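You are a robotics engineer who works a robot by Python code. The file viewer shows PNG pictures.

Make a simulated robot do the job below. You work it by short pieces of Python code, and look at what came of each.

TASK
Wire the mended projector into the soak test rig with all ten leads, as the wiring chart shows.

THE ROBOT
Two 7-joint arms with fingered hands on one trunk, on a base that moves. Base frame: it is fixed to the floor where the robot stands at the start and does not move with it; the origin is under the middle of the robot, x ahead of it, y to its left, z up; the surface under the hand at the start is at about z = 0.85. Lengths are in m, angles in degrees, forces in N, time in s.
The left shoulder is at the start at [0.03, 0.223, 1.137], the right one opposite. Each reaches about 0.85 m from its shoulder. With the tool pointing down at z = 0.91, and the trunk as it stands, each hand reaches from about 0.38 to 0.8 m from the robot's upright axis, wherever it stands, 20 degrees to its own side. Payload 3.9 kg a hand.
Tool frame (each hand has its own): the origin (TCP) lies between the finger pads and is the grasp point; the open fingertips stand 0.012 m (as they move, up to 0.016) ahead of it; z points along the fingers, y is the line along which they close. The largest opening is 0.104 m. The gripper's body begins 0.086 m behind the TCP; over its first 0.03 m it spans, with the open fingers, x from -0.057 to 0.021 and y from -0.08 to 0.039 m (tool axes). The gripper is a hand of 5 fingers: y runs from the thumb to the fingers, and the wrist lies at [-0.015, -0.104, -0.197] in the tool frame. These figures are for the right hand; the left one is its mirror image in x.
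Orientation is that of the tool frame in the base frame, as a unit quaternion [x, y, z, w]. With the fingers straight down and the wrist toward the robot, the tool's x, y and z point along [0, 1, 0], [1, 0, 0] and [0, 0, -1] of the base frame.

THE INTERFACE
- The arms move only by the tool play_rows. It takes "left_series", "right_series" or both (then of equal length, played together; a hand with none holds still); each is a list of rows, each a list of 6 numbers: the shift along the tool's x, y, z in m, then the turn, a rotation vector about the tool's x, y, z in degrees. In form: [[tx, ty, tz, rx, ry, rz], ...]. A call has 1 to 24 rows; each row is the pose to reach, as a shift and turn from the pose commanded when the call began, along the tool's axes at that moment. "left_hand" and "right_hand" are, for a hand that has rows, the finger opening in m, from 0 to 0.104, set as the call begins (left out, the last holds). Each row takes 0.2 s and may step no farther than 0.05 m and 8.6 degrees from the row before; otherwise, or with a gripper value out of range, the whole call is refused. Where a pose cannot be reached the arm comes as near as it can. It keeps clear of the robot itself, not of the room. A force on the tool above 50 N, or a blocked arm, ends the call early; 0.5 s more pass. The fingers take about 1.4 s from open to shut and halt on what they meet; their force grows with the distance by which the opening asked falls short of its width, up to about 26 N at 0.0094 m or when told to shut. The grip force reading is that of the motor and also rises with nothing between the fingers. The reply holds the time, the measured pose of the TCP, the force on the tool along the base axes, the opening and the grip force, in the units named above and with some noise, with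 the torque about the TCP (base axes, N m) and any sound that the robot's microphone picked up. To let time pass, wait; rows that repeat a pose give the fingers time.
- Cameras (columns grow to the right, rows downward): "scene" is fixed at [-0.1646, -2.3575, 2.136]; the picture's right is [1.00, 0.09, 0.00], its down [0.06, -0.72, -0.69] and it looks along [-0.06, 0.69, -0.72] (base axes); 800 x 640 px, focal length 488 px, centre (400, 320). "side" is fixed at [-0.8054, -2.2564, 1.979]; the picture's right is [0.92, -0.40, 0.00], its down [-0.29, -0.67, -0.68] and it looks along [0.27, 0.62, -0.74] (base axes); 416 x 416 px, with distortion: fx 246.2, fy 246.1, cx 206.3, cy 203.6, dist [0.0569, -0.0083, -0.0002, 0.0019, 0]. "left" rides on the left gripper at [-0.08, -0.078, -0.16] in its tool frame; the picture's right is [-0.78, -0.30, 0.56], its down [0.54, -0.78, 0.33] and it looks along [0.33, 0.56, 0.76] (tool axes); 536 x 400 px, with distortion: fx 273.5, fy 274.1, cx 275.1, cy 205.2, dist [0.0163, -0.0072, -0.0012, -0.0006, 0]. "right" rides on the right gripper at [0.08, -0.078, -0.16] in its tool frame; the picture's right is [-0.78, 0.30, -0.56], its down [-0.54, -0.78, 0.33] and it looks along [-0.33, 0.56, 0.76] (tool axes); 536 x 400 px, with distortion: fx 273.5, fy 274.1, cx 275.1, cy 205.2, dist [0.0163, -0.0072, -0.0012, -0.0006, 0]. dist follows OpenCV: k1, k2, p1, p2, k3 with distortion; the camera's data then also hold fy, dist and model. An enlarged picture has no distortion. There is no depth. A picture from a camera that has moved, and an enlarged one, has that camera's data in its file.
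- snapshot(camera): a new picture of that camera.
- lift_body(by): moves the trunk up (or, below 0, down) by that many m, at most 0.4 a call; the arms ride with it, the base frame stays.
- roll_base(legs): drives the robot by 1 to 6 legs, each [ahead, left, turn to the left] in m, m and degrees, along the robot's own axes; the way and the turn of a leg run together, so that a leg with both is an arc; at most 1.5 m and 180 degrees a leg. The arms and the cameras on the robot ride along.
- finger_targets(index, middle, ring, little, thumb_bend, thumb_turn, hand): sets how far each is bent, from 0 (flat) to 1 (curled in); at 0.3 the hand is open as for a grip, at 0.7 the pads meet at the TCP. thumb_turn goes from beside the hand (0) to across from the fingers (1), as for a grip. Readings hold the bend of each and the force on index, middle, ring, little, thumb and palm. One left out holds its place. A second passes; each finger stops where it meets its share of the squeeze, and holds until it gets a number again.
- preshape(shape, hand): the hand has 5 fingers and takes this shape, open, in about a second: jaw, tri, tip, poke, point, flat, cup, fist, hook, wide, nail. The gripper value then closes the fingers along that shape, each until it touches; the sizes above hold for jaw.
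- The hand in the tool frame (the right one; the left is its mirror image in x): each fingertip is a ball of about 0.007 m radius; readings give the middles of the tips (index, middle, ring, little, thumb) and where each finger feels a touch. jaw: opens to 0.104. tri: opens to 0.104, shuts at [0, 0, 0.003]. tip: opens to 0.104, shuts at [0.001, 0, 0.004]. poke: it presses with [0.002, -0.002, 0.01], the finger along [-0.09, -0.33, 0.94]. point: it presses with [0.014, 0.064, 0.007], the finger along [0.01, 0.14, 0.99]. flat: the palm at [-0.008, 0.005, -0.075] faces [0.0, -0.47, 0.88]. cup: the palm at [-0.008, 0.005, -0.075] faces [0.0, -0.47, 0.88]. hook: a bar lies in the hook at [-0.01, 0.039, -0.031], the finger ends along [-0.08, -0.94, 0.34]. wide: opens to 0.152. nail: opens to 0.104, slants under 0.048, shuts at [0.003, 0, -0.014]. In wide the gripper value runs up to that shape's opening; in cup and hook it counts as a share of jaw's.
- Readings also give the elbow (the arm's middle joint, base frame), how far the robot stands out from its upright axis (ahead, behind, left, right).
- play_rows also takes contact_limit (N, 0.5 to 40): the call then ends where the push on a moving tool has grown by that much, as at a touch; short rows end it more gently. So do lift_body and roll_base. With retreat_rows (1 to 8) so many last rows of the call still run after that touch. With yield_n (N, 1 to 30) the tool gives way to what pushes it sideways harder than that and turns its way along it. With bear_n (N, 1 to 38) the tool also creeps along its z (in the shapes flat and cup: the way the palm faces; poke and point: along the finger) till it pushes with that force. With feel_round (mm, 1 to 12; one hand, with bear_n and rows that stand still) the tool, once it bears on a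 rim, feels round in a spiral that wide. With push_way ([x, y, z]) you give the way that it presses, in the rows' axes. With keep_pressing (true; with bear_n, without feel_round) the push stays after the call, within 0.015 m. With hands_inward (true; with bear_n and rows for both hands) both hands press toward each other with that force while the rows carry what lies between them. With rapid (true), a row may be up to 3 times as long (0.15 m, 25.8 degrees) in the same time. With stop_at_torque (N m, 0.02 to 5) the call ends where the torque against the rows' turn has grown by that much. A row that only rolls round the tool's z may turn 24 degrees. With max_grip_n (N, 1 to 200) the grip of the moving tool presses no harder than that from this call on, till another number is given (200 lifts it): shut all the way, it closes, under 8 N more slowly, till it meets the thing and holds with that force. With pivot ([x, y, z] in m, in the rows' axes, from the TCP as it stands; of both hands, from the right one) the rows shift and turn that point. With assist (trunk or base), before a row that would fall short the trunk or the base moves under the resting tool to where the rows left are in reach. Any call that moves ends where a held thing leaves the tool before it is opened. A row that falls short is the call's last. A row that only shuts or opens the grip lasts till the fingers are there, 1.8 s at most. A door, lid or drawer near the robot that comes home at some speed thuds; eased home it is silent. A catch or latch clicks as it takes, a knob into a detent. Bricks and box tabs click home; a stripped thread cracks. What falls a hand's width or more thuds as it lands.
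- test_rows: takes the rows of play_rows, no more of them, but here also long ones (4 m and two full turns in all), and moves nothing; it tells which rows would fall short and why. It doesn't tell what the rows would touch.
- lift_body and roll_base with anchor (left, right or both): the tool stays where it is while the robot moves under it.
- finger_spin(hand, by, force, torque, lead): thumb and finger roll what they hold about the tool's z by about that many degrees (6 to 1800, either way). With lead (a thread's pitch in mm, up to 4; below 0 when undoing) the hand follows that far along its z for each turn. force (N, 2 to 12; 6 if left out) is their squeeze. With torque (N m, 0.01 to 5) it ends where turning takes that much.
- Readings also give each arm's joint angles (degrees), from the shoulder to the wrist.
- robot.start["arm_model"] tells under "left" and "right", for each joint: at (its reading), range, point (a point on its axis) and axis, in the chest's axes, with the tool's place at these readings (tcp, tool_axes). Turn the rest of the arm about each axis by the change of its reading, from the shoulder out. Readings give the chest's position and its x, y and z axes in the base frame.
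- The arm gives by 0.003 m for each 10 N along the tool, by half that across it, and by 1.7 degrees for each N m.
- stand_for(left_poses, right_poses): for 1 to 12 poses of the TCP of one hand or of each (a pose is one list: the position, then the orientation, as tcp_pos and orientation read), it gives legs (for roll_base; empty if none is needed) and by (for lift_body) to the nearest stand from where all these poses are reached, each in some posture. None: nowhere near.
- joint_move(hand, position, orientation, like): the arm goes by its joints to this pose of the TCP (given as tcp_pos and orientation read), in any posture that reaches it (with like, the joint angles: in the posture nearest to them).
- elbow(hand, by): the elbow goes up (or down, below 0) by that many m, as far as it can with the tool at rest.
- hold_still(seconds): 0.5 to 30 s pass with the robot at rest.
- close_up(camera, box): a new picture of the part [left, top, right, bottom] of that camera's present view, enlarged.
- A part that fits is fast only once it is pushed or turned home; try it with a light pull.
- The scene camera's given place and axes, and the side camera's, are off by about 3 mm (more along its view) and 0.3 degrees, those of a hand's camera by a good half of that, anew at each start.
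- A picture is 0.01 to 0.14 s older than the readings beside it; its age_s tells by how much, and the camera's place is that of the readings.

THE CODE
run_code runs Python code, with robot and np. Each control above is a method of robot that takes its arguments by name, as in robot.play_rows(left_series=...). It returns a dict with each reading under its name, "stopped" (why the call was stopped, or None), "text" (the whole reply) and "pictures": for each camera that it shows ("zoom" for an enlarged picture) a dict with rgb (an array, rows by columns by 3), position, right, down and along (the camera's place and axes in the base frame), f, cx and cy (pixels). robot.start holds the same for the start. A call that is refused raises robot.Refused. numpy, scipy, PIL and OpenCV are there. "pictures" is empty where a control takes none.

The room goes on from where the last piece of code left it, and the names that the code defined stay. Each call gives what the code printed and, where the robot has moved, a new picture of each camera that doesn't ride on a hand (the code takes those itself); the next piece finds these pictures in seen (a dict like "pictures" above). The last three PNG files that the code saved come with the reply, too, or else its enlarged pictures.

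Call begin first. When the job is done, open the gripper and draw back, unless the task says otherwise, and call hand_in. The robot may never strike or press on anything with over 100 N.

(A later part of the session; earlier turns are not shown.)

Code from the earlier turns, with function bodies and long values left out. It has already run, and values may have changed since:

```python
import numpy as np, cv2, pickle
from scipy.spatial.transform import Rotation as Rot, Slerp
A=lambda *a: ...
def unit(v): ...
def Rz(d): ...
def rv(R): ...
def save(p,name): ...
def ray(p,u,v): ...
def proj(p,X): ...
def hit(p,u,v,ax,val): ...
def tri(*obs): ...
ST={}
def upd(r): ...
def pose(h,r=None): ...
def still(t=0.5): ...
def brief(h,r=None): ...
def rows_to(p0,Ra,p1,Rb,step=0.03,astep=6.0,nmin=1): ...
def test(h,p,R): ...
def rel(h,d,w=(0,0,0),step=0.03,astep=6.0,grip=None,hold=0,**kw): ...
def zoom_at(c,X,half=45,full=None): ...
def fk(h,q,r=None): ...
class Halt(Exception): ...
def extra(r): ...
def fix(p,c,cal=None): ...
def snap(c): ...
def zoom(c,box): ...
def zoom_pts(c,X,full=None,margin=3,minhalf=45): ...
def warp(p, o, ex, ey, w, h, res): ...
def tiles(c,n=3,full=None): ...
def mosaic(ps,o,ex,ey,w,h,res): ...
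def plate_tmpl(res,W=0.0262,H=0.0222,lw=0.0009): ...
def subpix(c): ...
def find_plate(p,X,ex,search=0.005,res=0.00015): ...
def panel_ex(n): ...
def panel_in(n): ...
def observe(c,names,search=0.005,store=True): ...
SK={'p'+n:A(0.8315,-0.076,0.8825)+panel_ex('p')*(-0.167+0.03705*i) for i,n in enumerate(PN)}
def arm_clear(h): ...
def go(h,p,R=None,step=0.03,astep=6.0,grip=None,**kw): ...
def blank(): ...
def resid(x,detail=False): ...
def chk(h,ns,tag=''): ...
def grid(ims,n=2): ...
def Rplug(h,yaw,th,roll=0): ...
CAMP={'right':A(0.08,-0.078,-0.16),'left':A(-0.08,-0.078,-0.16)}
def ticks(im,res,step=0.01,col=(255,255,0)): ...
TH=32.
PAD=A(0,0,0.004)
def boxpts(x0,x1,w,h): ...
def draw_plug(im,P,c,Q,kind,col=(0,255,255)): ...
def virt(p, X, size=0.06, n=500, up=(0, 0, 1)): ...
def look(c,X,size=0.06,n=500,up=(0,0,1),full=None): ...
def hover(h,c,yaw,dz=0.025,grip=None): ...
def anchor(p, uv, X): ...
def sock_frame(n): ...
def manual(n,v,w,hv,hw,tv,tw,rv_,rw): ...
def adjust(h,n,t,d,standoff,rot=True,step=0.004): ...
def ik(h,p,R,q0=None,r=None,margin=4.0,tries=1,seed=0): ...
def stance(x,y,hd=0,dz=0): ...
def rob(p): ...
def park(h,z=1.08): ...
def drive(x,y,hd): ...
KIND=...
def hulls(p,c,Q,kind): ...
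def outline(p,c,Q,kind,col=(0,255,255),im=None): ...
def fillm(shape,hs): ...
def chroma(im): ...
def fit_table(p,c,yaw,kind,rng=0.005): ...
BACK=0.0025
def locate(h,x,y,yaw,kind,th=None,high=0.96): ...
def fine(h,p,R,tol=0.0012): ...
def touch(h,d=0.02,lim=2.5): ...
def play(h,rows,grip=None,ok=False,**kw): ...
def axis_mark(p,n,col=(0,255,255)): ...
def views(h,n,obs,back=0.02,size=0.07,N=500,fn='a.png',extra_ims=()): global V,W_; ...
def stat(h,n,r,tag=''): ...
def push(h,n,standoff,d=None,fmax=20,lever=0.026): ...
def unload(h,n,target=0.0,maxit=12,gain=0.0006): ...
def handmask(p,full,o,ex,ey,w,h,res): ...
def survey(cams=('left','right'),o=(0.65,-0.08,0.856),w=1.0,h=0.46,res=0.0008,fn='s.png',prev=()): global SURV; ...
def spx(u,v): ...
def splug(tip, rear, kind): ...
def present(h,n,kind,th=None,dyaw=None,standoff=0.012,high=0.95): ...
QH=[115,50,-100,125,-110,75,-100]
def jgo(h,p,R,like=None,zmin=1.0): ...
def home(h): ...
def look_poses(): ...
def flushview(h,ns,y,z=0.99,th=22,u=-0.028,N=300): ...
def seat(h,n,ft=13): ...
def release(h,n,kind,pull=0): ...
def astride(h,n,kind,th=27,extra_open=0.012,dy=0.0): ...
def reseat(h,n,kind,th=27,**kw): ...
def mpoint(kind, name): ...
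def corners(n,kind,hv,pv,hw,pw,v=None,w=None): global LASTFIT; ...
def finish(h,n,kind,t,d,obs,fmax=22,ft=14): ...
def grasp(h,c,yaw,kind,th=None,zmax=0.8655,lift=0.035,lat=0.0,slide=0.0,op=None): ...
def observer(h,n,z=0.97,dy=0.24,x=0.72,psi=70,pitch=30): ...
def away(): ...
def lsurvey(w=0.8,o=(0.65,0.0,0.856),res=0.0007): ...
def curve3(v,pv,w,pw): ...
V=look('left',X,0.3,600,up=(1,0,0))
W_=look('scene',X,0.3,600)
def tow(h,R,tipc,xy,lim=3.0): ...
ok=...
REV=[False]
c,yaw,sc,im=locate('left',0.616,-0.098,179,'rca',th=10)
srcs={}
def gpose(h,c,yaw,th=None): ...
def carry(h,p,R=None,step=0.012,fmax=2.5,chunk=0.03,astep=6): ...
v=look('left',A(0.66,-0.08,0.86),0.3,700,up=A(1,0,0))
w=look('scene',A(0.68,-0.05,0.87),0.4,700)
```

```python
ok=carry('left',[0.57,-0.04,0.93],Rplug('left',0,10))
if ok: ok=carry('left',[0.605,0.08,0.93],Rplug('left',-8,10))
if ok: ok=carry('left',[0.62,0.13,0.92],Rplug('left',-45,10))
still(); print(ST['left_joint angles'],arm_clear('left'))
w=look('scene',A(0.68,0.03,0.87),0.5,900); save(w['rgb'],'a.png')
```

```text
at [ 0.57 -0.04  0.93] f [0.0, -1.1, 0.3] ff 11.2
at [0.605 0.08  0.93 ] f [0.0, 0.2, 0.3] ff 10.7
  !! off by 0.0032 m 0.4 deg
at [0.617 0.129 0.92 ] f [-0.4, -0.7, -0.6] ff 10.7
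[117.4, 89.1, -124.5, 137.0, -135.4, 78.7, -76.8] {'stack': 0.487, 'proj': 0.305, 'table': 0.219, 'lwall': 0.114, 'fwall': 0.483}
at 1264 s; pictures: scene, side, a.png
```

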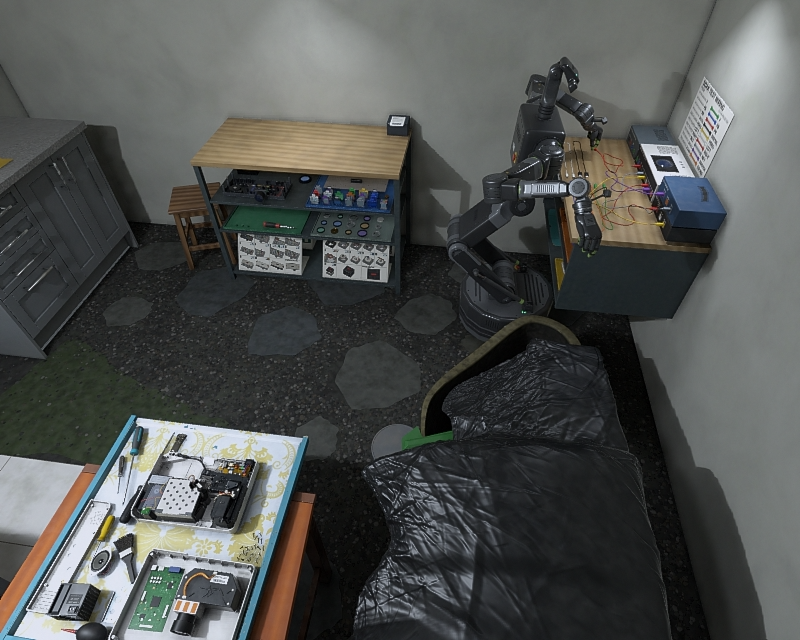

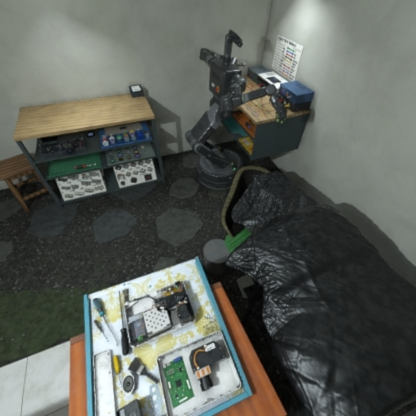

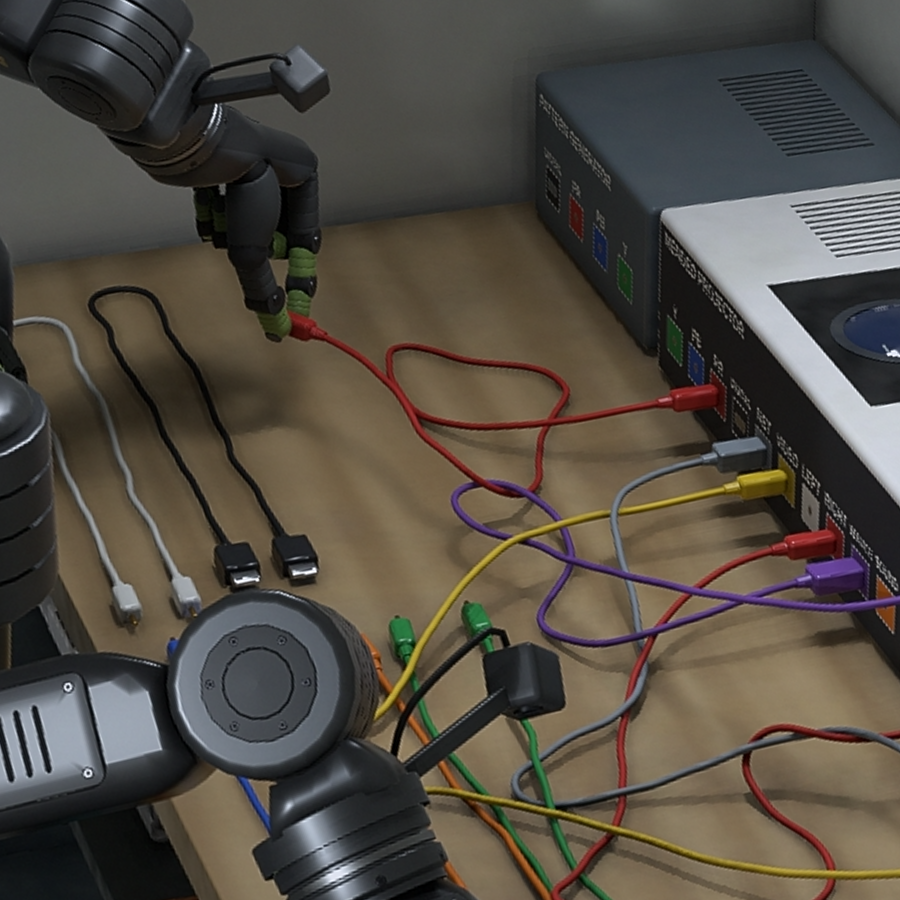

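```python
ok=carry('left',[0.635,0.17,0.90],Rplug('left',-88,10))
print(ST['left_joint angles'],arm_clear('left'))
if ok:
    go('left',[0.635,0.17,0.872],step=0.008); r=touch('left',0.016,2.0); print(pose('left')[0])
    play('left',[[0]*6]*4,0.024); rel('left',[0,0,0.04],step=0.008); still()
    p,R=pose('left'); v=look('left',A(0.635,0.165,0.856),0.14,600,up=A(1,0,0))
    w=look('scene',A(0.68,0.06,0.87),0.45,600); save(grid([v,w]),'a.png')
REV[0]=False
```

```text
at [0.636 0.171 0.899] f [-0.5, 0.0, 0.0] ff 11.0
[111.9, 99.5, -118.7, 118.1, -105.7, 45.0, -150.6] {'stack': 0.561, 'proj': 0.276, 'table': 0.198, 'lwall': 0.115, 'fwall': 0.46}
[0.6337 0.1698 0.8625]
at 1274 s; pictures: scene, side, a.png
```

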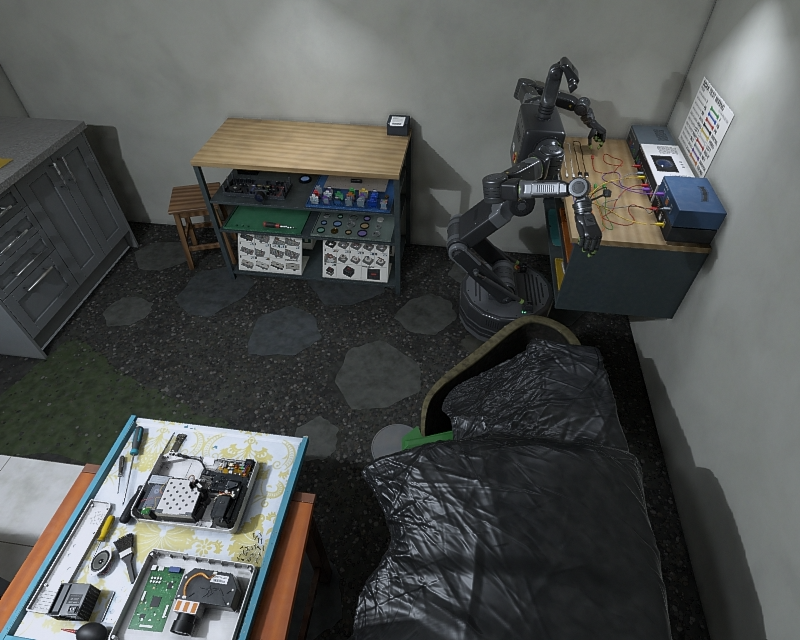

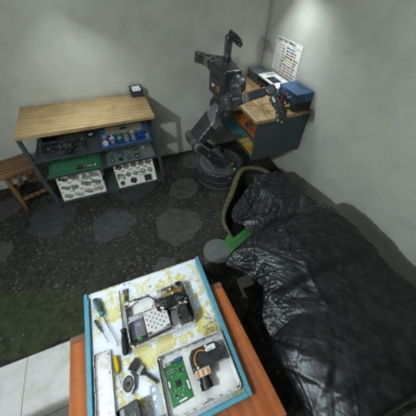

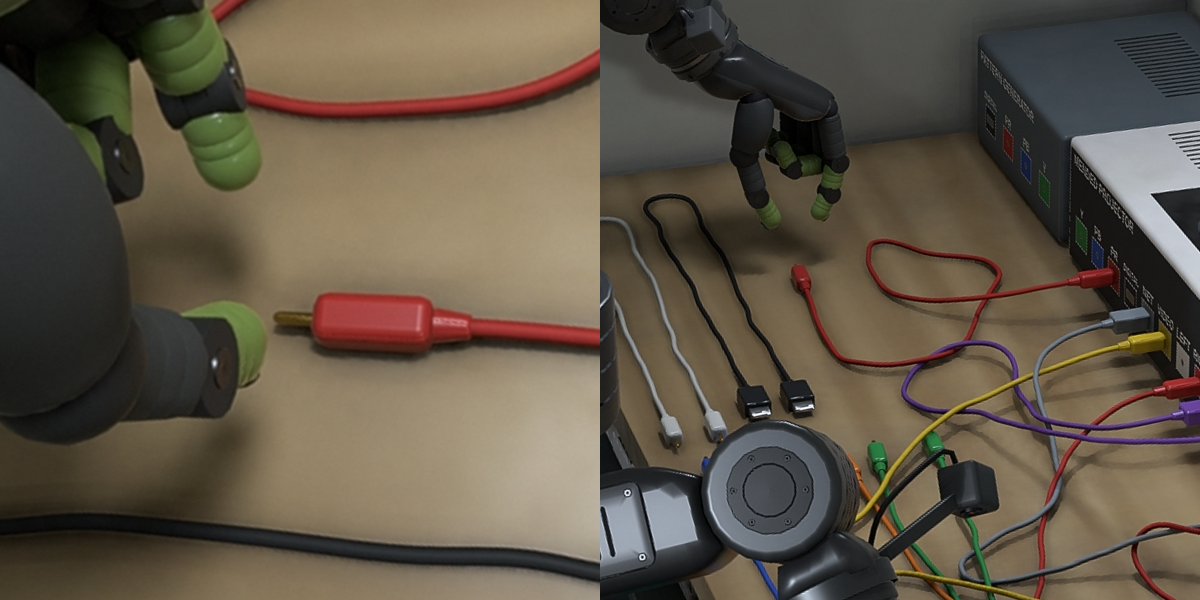

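```python
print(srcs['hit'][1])
c=hit(v,372,322,0.856); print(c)
c,yaw,sc=fit_table(v,c,88,'rca',0.003); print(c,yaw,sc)
for th in(32,25):
    g,R=gpose('left',c,yaw,th); print(th,ik('left',g,R,[94,1,-114,70,-57,109,77]))
g,R=gpose('left',c,yaw)
go('left',[0.635,0.17,0.96],Rplug('left',-60,15)); go('left',[0.635,0.16,0.96],Rplug('left',0,30)); go('left',[0.63,0.15,0.96],Rplug('left',50,32))
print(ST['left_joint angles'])
c,yaw,sc,im=locate('left',c[0],c[1],yaw,'rca'); save(im,'a.png'); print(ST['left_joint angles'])
```

```text
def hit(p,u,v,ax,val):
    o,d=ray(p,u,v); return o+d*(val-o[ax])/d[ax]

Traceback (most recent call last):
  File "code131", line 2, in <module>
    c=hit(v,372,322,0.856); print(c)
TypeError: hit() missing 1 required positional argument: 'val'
at 1274 s; pictures: none, as the robot has not moved
```

```python
c=hit(v,372,322,2,0.856); print(c)
c,yaw,sc=fit_table(v,c,88,'rca',0.003); print(c,yaw,sc)
g,R=gpose('left',c,yaw); e,q=ik('left',g,R,[94,1,-114,70,-57,109,77]); print(e,q)
assert e<1
go('left',[0.635,0.17,0.96],Rplug('left',-60,15)); go('left',[0.635,0.16,0.96],Rplug('left',0,30)); go('left',[0.63,0.15,0.96],Rplug('left',50,32))
print(ST['left_joint angles'])
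c,yaw,sc,im=locate('left',c[0],c[1],yaw,'rca'); save(im,'a.png'); print(ST['left_joint angles'])
```

```text
[0.6282 0.1481 0.856 ]
[0.6281 0.1476 0.856 ] 82.50173473908052 0.8226728681832736
0.0006016069120721126 [ 102.1586   41.4227 -129.7505   91.5575  -80.5513  103.8721   48.5447]
[116.5, 53.6, -125.0, 117.2, -98.2, 115.3, 28.4]
located [0.6322 0.1473 0.856 ] yaw 82.8 score 0.84
[102.9, 43.6, -121.0, 91.5, -81.5, 113.2, 47.6]
at 1286 s; pictures: scene, side, a.png
```

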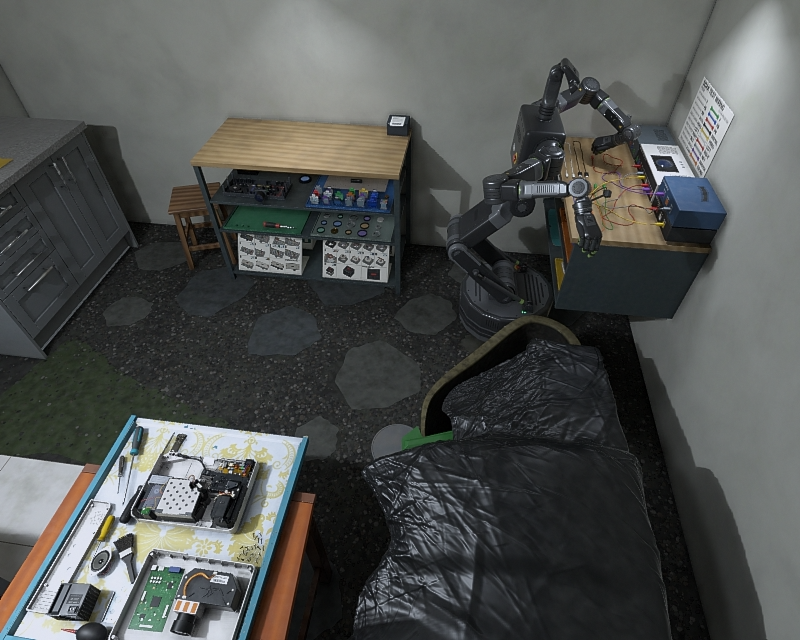

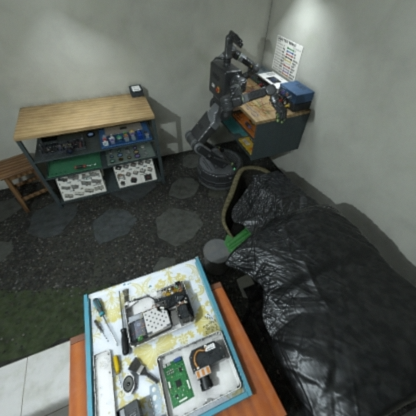

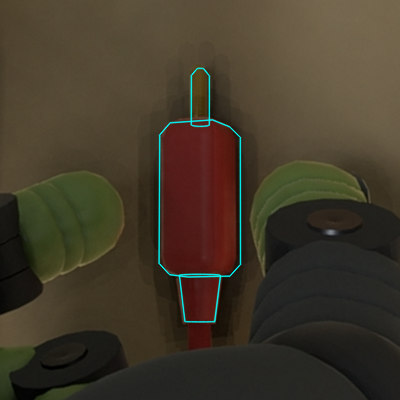

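```python
print(arm_clear('left'))
grasp('left',c,yaw,'rca')
ok=carry('left',[0.66,0.20,0.925],Rplug('left',40,32))
if ok: ok=carry('left',[0.74,0.26,0.925],Rplug('left',0,32))
print(ST['left_joint angles'],arm_clear('left'))
if ok:
    present('left','gPR','rca',high=0.925); views('left','gPR','scene',0.025,0.08)
```

```text
{'stack': 0.311, 'proj': 0.136, 'table': 0.173, 'lwall': 0.229, 'fwall': 0.29}
  !! off by 0.0034 m 0.3 deg
touch z 0.8622 err mm [0.4 0.1] dyaw -0.1 score 0.84 ff [0.0, 0.0, 0.0, 0.0, 0.2, 0.0]
held gap 0.0101 ff [10.4, 0.0, 0.1, 0.1, 10.5, 0.0] None
at [0.661 0.201 0.923] f [-0.5, -0.1, -0.1] ff 9.8
  !! off by 0.0030 m 0.5 deg
at [0.741 0.262 0.927] f [-0.2, -0.2, 0.0] ff 9.4
[115.2, 77.4, -125.3, 109.3, -139.7, 76.4, -35.7] {'stack': 0.493, 'proj': 0.199, 'table': 0.199, 'lwall': 0.125, 'fwall': 0.376}
presented [106.5, 65.8, -123.9, 92.4, -136.4, 67.2, -34.0] 9.3 0.0092
at 1311 s; pictures: scene, side, b.png, a.png
```

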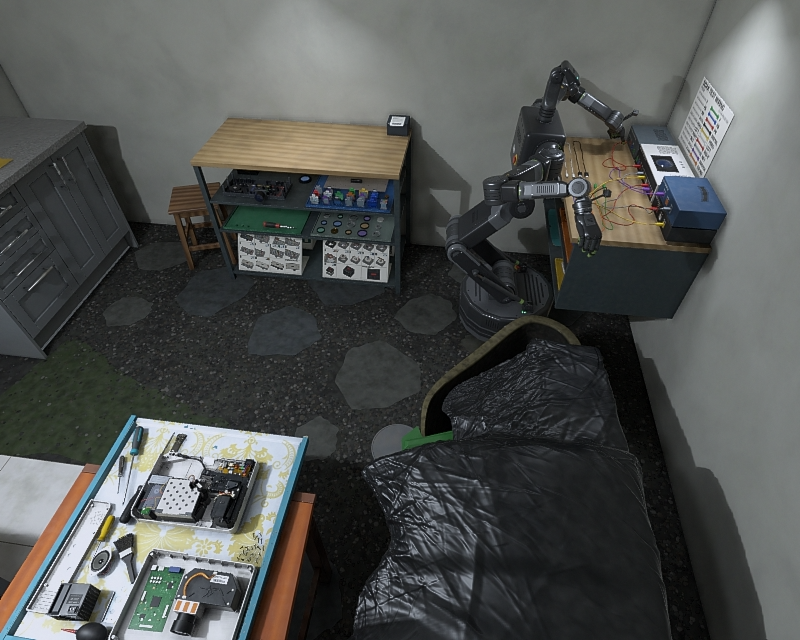

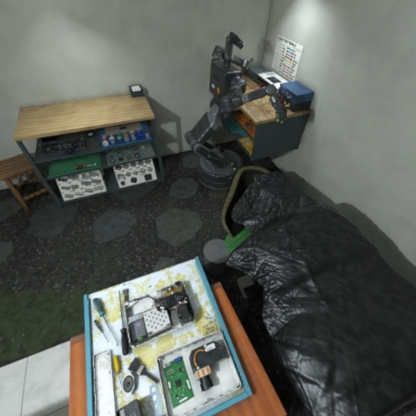

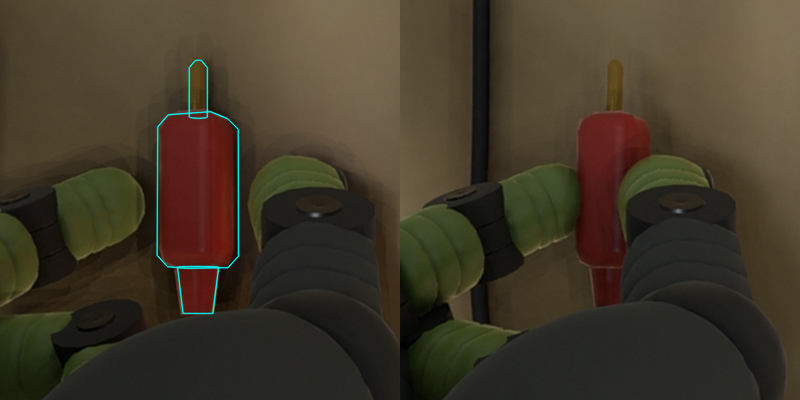

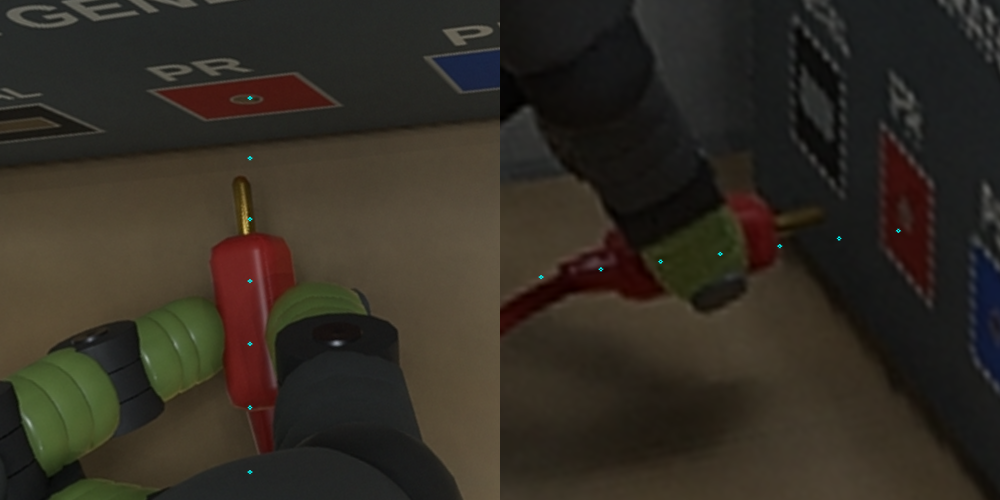

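```python
n='gPR'; a=panel_in(n)
t,d=manual(n,V,W_,(246,99),(406,214),(240,178),(323,213),(266,445),(62,279))
adjust('left',n,t,unit(a+(d-a)*0.6),0.0035); views('left',n,'scene',0.018,0.06)
```

```text
tip offset mm [-13.68   0.25   1.93] err [0.23, 0.23] yaw 3.7 pitch up 5.5
at 1315 s; pictures: scene, side, a.png
```

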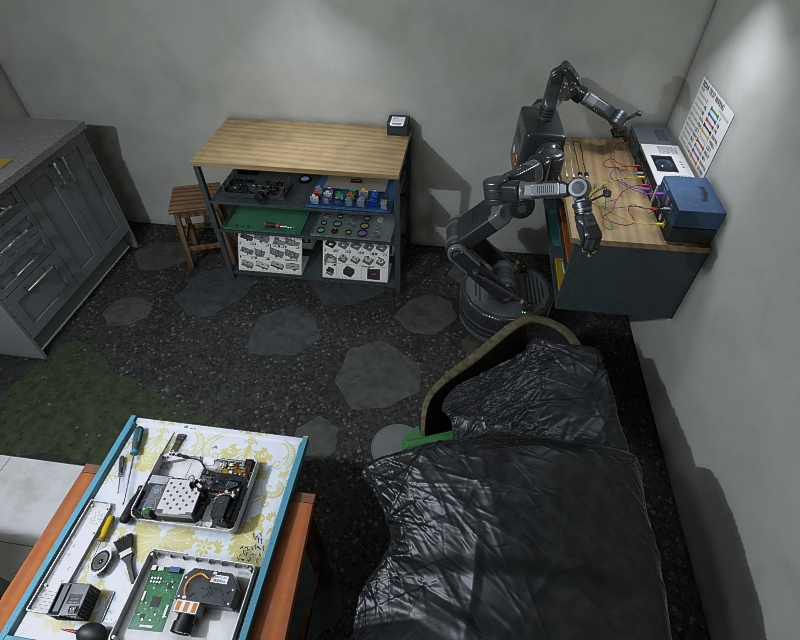

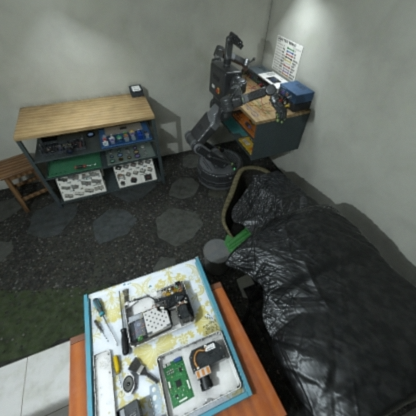

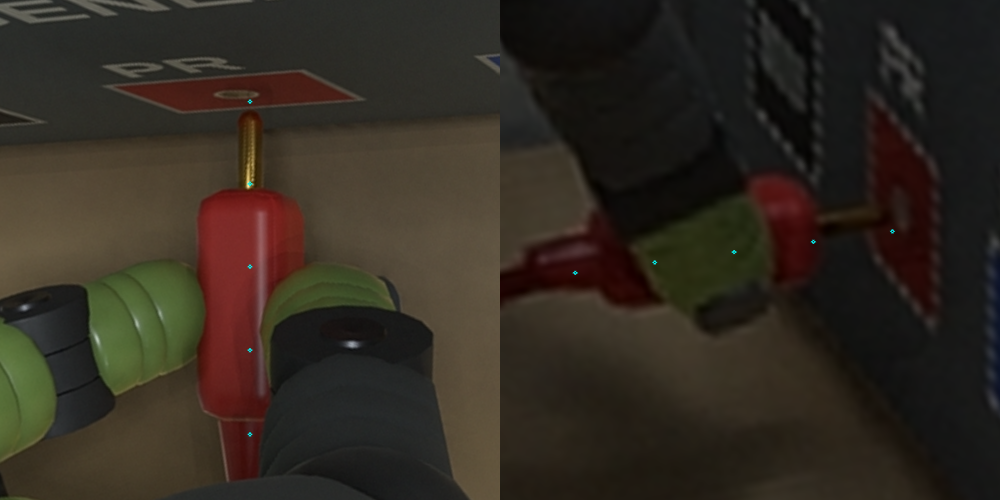

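```python
t,d=manual(n,V,W_,(235,94),(403,208),(250,112),(388,212),(244,470),(30,268))
finish('left',n,'rca',t,d,'scene')
```

```text
tip offset mm [-2.55 -2.28  0.77] err [0.09, 0.09] yaw -2.1 pitch up 2.6
   enter [-25.9   2.6   4.9] F [-3.3  0.1  0.1] grip 23.4 0.0081
   level [-23.9   0.5   5.7] F [-2.8  0.2  0.1] grip 22.4 0.0074
   push [-22.9   1.7   5.9] F [-6.6 -0.3  1.7] grip 25.1 0.008
   push [-19.5   1.8   6. ] F [-4.9 -1.   0.4] grip 21.9 0.0081
   push [-14.3   1.    5.1] F [-1.1 -0.8  0. ] grip 10.5 0.0098
   push [-10.6   2.1   5.5] F [-0.7 -1.2 -0.4] grip 9.4 0.0092
   push [-9.7  2.2  6.1] F [-0.8 -0.5 -0.7] grip 9.8 0.0091
   push [-7.1  4.1  4.9] F [-3.3 -0.1  0.2] grip 26.6 0.0081
   push [-6.9  4.   5. ] F [-9.9 -1.5  1.1] grip 34.6 0.007
   push [-6.6  4.3  5. ] F [-15.1  -2.    1.3] grip 39.9 0.007
   push [-5.4  3.7  5.6] F [-17.8  -2.6   2.6] grip 43.2 0.0068
   push [-3.7  5.4  5.4] F [-17.7  -0.9   1.2] grip 41.2 0.0068
   push [-3.7  5.5  5.4] F [-19.4  -1.5   1.7] grip 43.4 0.0068
   push [-2.2  6.4  4.4] F [-19.4   0.2   1.8] grip 42.9 0.0063
   push [-2.2  6.5  4.4] F [-23.8  -2.1   1.9] grip 49.0 0.0063
snap False
at 1338 s; pictures: scene, side, a.png
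```

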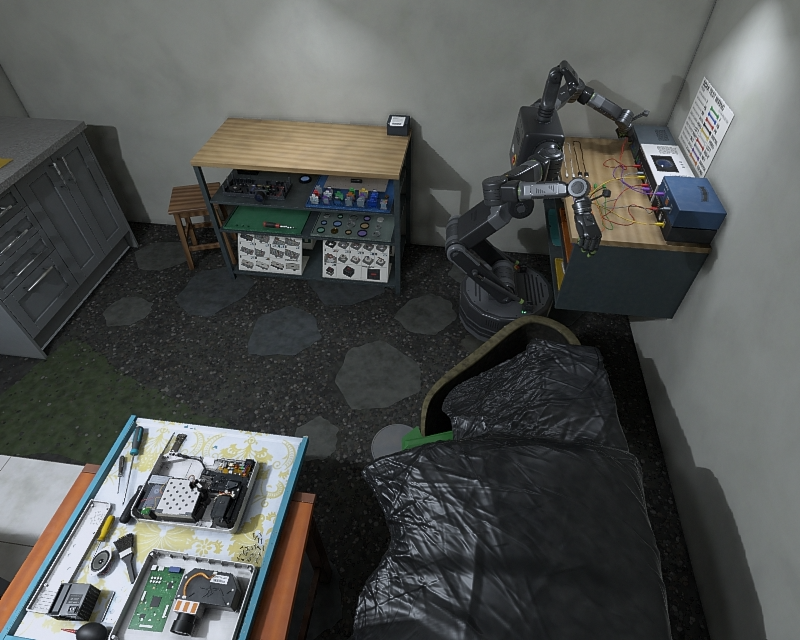

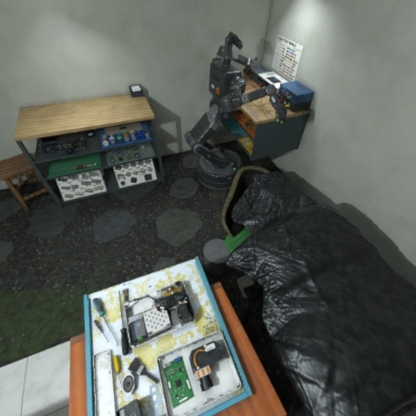

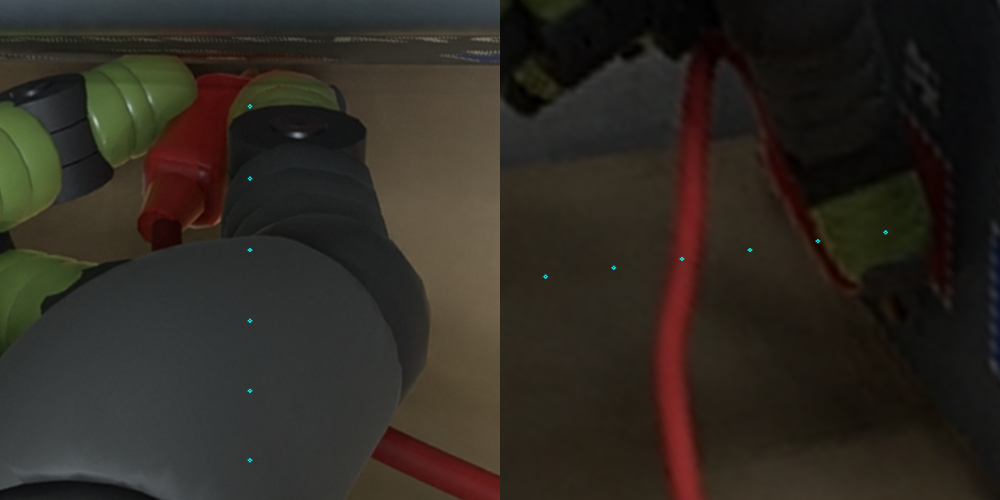

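```python
rel('left',-a*0.02,step=0.004); rel('left',-a*0.04+A(0,0,0.02),step=0.01); still(); print(ST['left_force'],ST['left_finger forces'],ST['left_finger_gap'])
views('left',n,'scene',0.04,0.12)
```

```text
>> stopped in row 6 (left hand): the held thing left the tool; the commanded pose is now the measured one
Traceback (most recent call last):
  File "code136", line 1, in <module>
    rel('left',-a*0.02,step=0.004); rel('left',-a*0.04+A(0,0,0.02),step=0.01); still(); print(ST['left_force'],ST['left_finger forces'],ST['left_finger_gap'])
    ~~~^^^^^^^^^^^^^^^^^^^^^^^^^^^
Halt: stopped in row 6 (left hand): the held thing left the tool; the commanded pose is now the measured one
at 1340 s; pictures: scene, side
```

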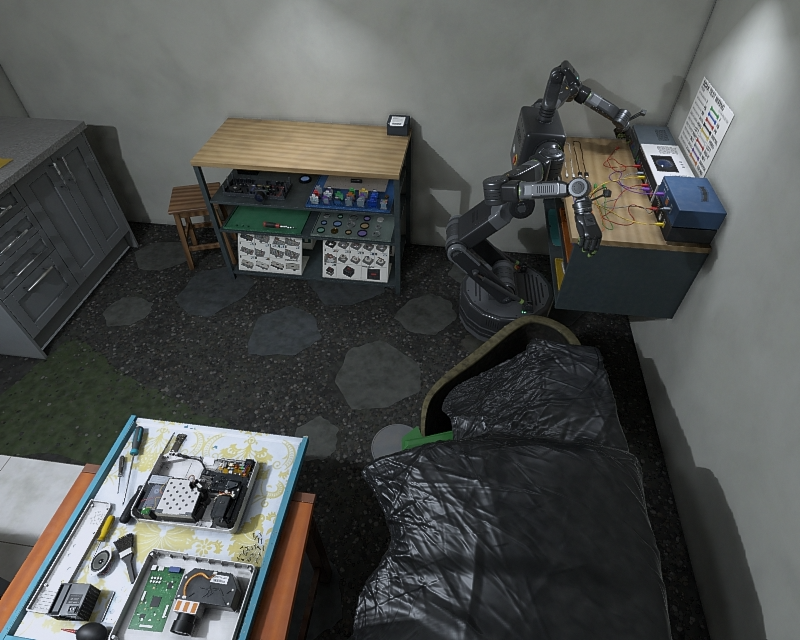

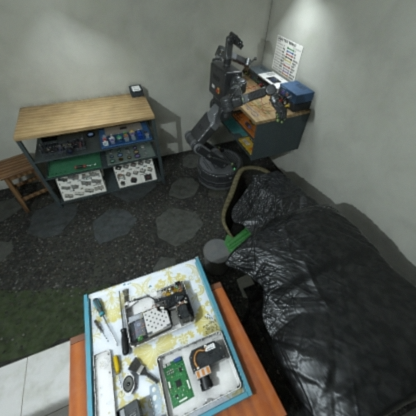

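```python
print(ST['text'][-600:] if 'text' in ST else '')
rel('left',-a*0.01+A(0,0,0.03),step=0.01,grip=0.022); rel('left',-a*0.03+A(0,0,0.03),step=0.01); still()
X=SK[n]-a*0.04; X[2]=0.86
v=look('left',X,0.16,600,up=A(1,0,0)); w=look('scene',A(0.75,0.15,0.87),0.4,600); save(grid([v,w]),'a.png')
```

```text
at 1344 s; pictures: scene, side, a.png
```

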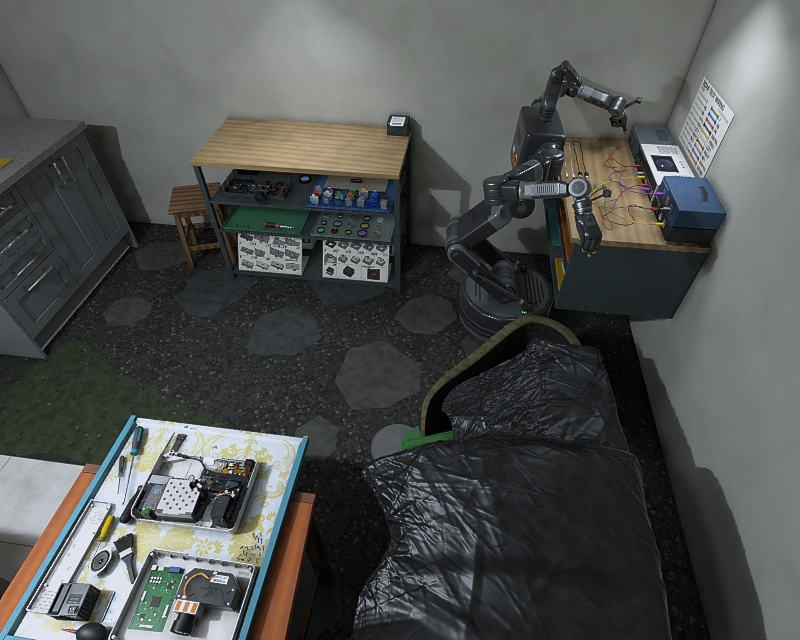

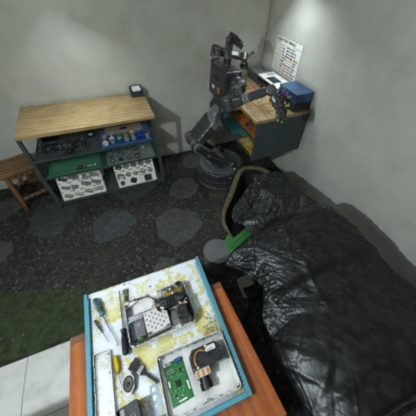

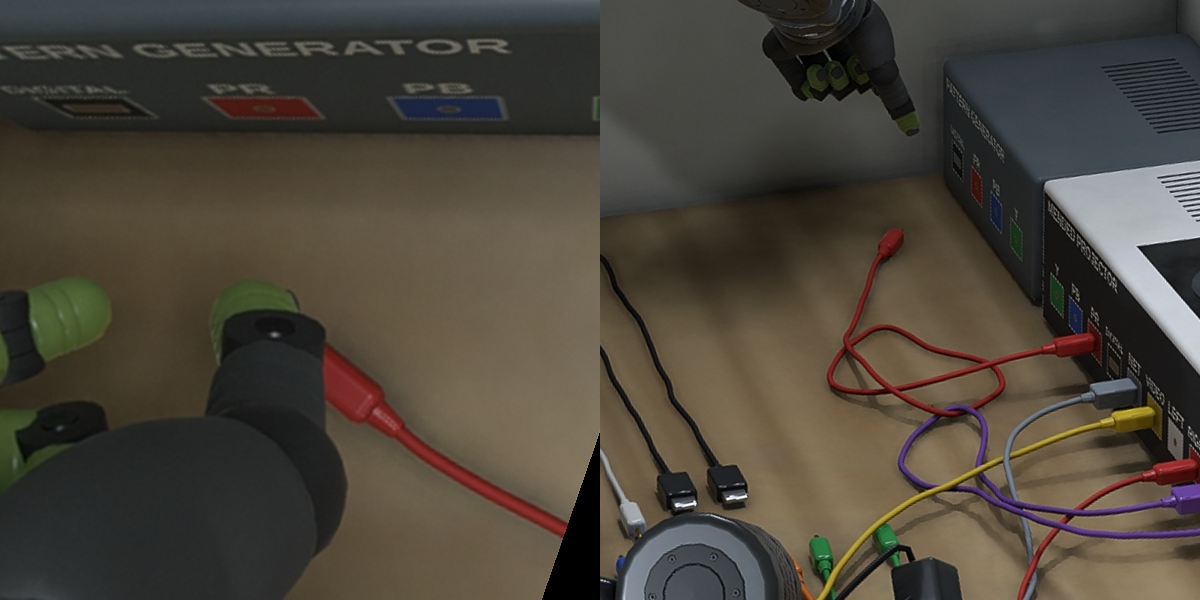

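```python
open('lib26.py','w').write('''
def push(h,n,standoff,d=None,fmax=20,lever=0.026,xmin=-0.0115,fenter=2.2):
    a=panel_in(n); F=sock_frame(n); snapd=False; p0=pose(h)[0]
    r=rel(h,a*(standoff+0.003),step=0.001,hold=2,contact_limit=3,ok=True); f=stat(h,n,r,'enter')
    if r['stopped'] or f[0]<-fenter:
        print('MISS?'); return None
    if d is not None:
        lat=(d-a*(d@a))*lever
        if np.linalg.norm(lat)>0.001: r=rel(h,lat+a*0.001,step=0.001,hold=2,ok=True); f=stat(h,n,r,'level')
    fp=f[0]
    for i in range(14):
        r=rel(h,a*(0.003 if f[0]>-7 else 0.002),step=0.001,hold=2,ok=True); f=stat(h,n,r,'push')
        if 'heard' in r['text']: snapd=True; break
        if f[0]<-fmax or r['stopped']: break
        if (pose(h)[0]-SK[n])@a>xmin: print('too deep'); break
        if f[0]>fp+1.2 and fp<-4: print('force fell'); break
        fp=f[0]
    if snapd:
        for i in range(3):
            if f[0]<-12: break
            r=rel(h,a*0.002,step=0.001,hold=2,ok=True); f=stat(h,n,r,'seat')
    return snapd
def complete(h,n,kind,obs='scene',ft=14):
    a=panel_in(n); seat(h,n,ft); im=release(h,n,kind)
    save(grid([im,look(h,SK[n]-a*0.008,0.04,400,up=a),look(obs,SK[n]-a*0.02,0.07,400)],3),'a.png')
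def finish(h,n,kind,t,d,obs='scene',fmax=22,ft=14,**kw):
    a=panel_in(n); L=KIND[kind]; F=sock_frame(n); off=F.T@(t-SK[n])
    if np.linalg.norm(off[1:])>0.0012:
        adjust(h,n,t,d,0.002,rot=False); views(h,n,obs,0.014,0.05); print('corrected; look again'); return
    adjust(h,n,t,d,0.002,rot=False)
    ok=push(h,n,0.002,d,lever=L[3]+0.016,fmax=fmax,**kw); print('snap',ok)
    if ok: complete(h,n,kind,obs,ft)
    else: views(h,n,obs,0.014,0.05)
    return ok
''')
exec(open('lib26.py').read())
b=hit(v,398,432,2,0.856); f_=hit(v,335,375,2,0.856); dd=unit(f_-b); c=b+dd*0.0213; yaw=np.degrees(np.arctan2(dd[1],dd[0])); print(c,yaw)
g,R=gpose('left',c,yaw); print(ik('left',g,R))
c,yaw,sc,im=locate('left',c[0],c[1],yaw,'rca'); save(im,'a.png'); print(ST['left_joint angles'],arm_clear('left'))
```

```text
[0.7844 0.2627 0.856 ] 48.69119863852799
(np.float64(0.00025420772920307433), array([  94.5426,   44.9228, -116.402 ,   70.0656, -116.6319,   97.3286,   -1.8492]))
Traceback (most recent call last):
  File "code138", line 39, in <module>
    c,yaw,sc,im=locate('left',c[0],c[1],yaw,'rca'); save(im,'a.png'); print(ST['left_joint angles'],arm_clear('left'))
                ~~~~~~^^^^^^^^^^^^^^^^^^^^^^^^^^^^
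Halt: left arm near proj {'stack': 0.381, 'proj': 0.078, 'table': 0.173, 'lwall': 0.228, 'fwall': 0.229}
at 1352 s; pictures: scene, side
```

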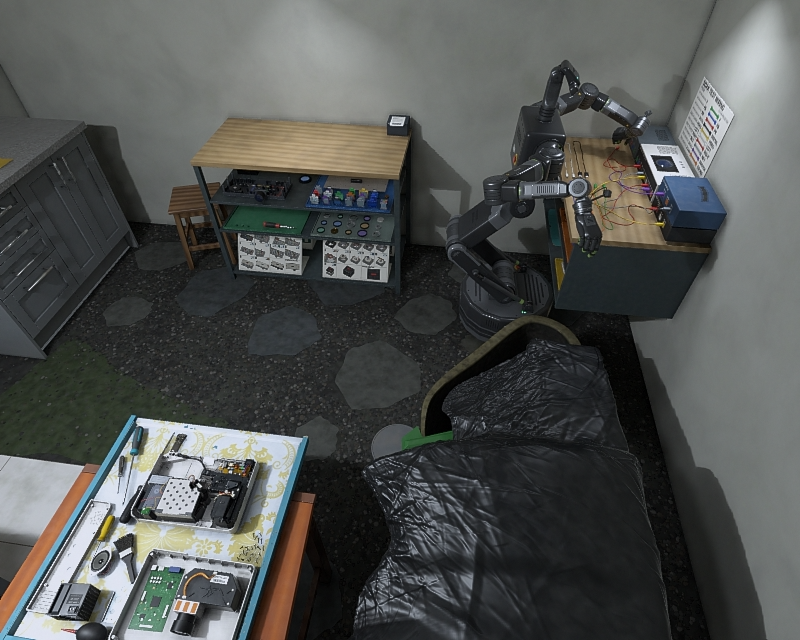

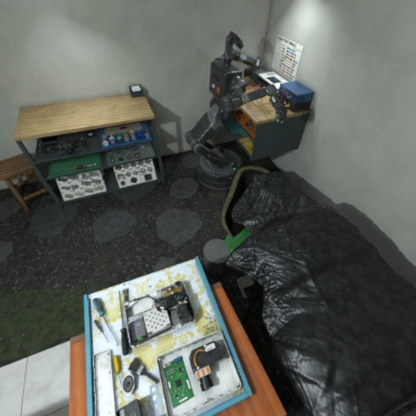

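```python
g,R=gpose('left',c,24); off=R@CAMP['left']; off=off/off[2]*0.035
go('left',g+off+A(0,0,0.0),R,grip=0.028,step=0.015); still()
for i in range(2):
    v=look('left',c,0.07,400,up=Rz(24)@A(1,0,0)); c,yaw,sc=fit_table(v,c,yaw,'rca',0.005 if i==0 else 0.002)
print(c,yaw,sc,arm_clear('left'))
im0=outline(v,c,Rz(yaw),'rca')
R=Rplug('left',24,TH); g=c-Rz(yaw)@A(BACK,0,0)-R@PAD; g[2]=0.863
go('left',g+A(0,0,0.016),R,step=0.008); fine('left',g+A(0,0,0.015),R); r=touch('left'); print(pose('left')[0],arm_clear('left'))
v=look('left',c,0.07,400,up=Rz(24)@A(1,0,0)); save(grid([im0,v]),'a.png')
```

```text
[0.7856 0.2611 0.856 ] 51.616035728592564 0.7912555113668873 {'stack': 0.406, 'proj': 0.115, 'table': 0.168, 'lwall': 0.18, 'fwall': 0.295}
[0.7802 0.2578 0.8625] {'stack': 0.416, 'proj': 0.102, 'table': 0.137, 'lwall': 0.18, 'fwall': 0.297}
at 1360 s; pictures: scene, side, a.png
```

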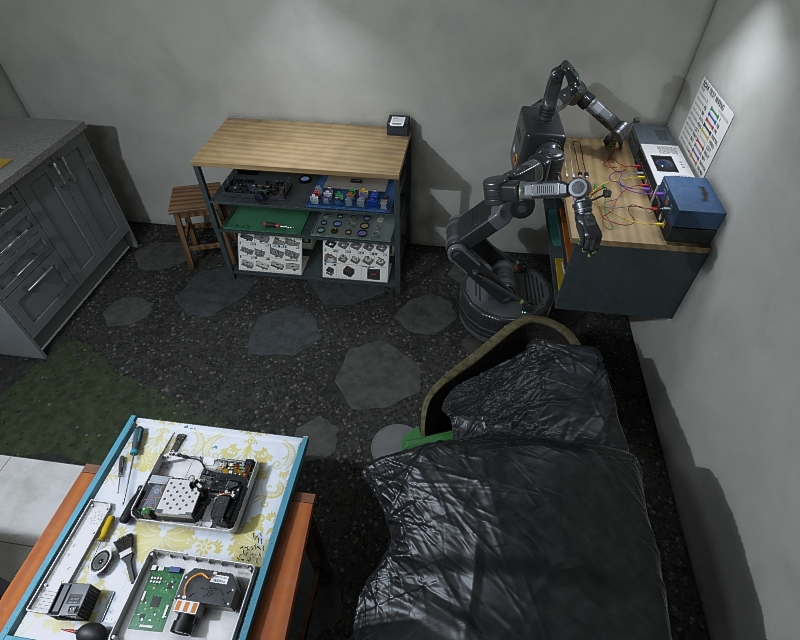

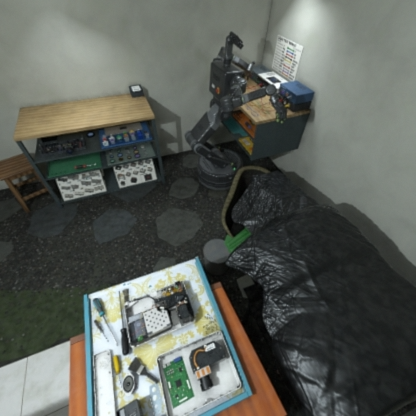

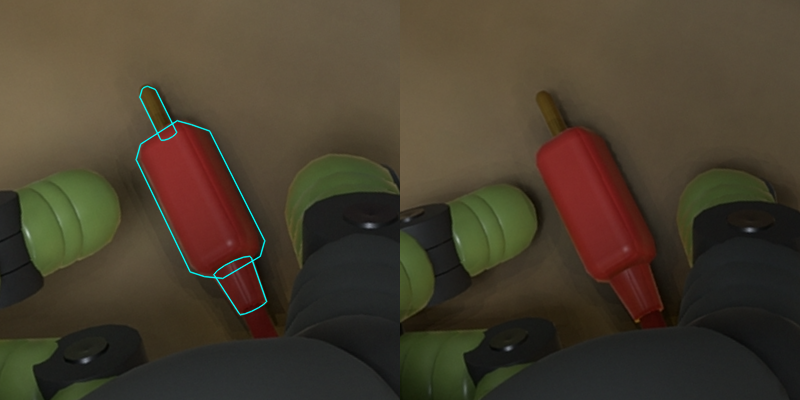

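```python
play('left',[[0]*6]*5,0.0,max_grip_n=200); rel('left',[-0.005,0,0.012],step=0.004); still()
print(ST['left_finger_gap'],ST['left_finger forces']); p,R=pose('left')
save(grid([look('left',p+R@PAD,0.07,400,up=Rz(24)@A(1,0,0)),look('scene',p,0.08,400)]),'a.png')
```

```text
0.0074 [10.0, 0.0, 0.0, 0.0, 10.0, 0.0]
at 1363 s; pictures: scene, side, a.png
```

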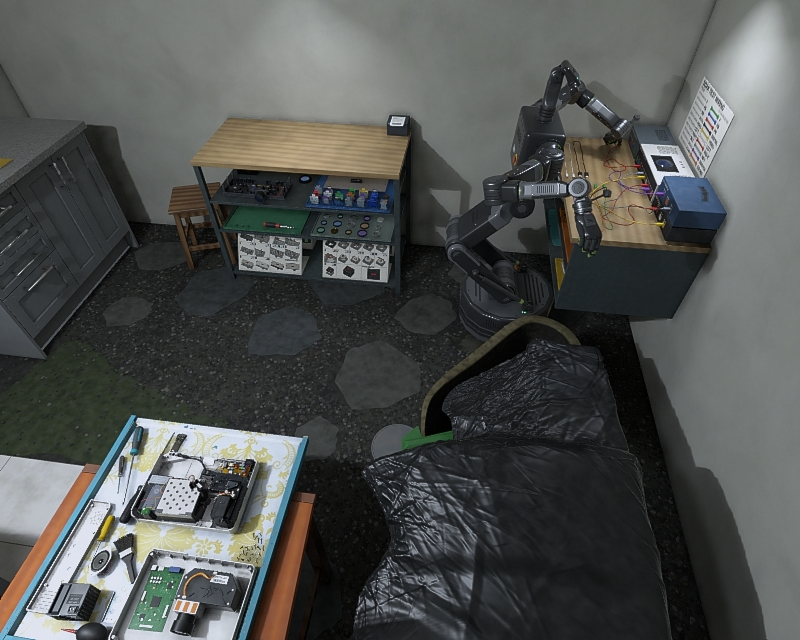

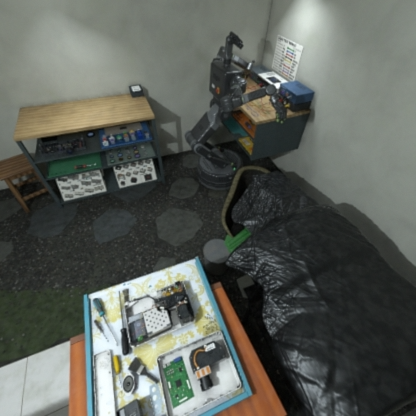

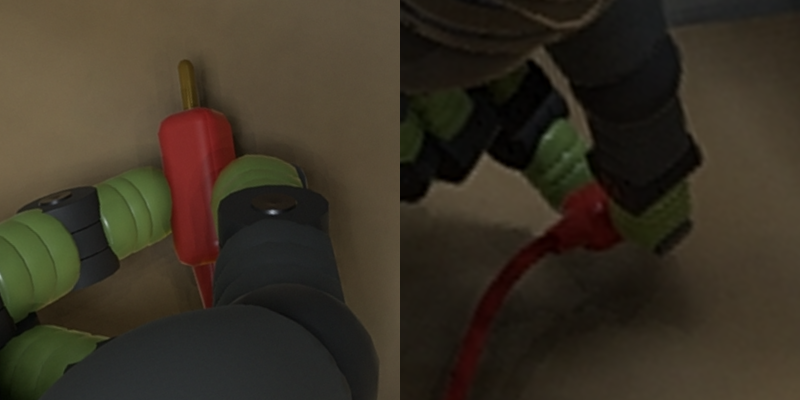

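```python
go('left',[0.77,0.265,0.895],Rplug('left',5,32),step=0.01)
present('left','gPR','rca',dyaw=-2,high=0.90); views('left','gPR','scene',0.025,0.08)
```

```text
presented [107.8, 67.8, -125.2, 93.5, -138.3, 63.1, -37.4] 10.2 0.0072
at 1372 s; pictures: scene, side, a.png
```

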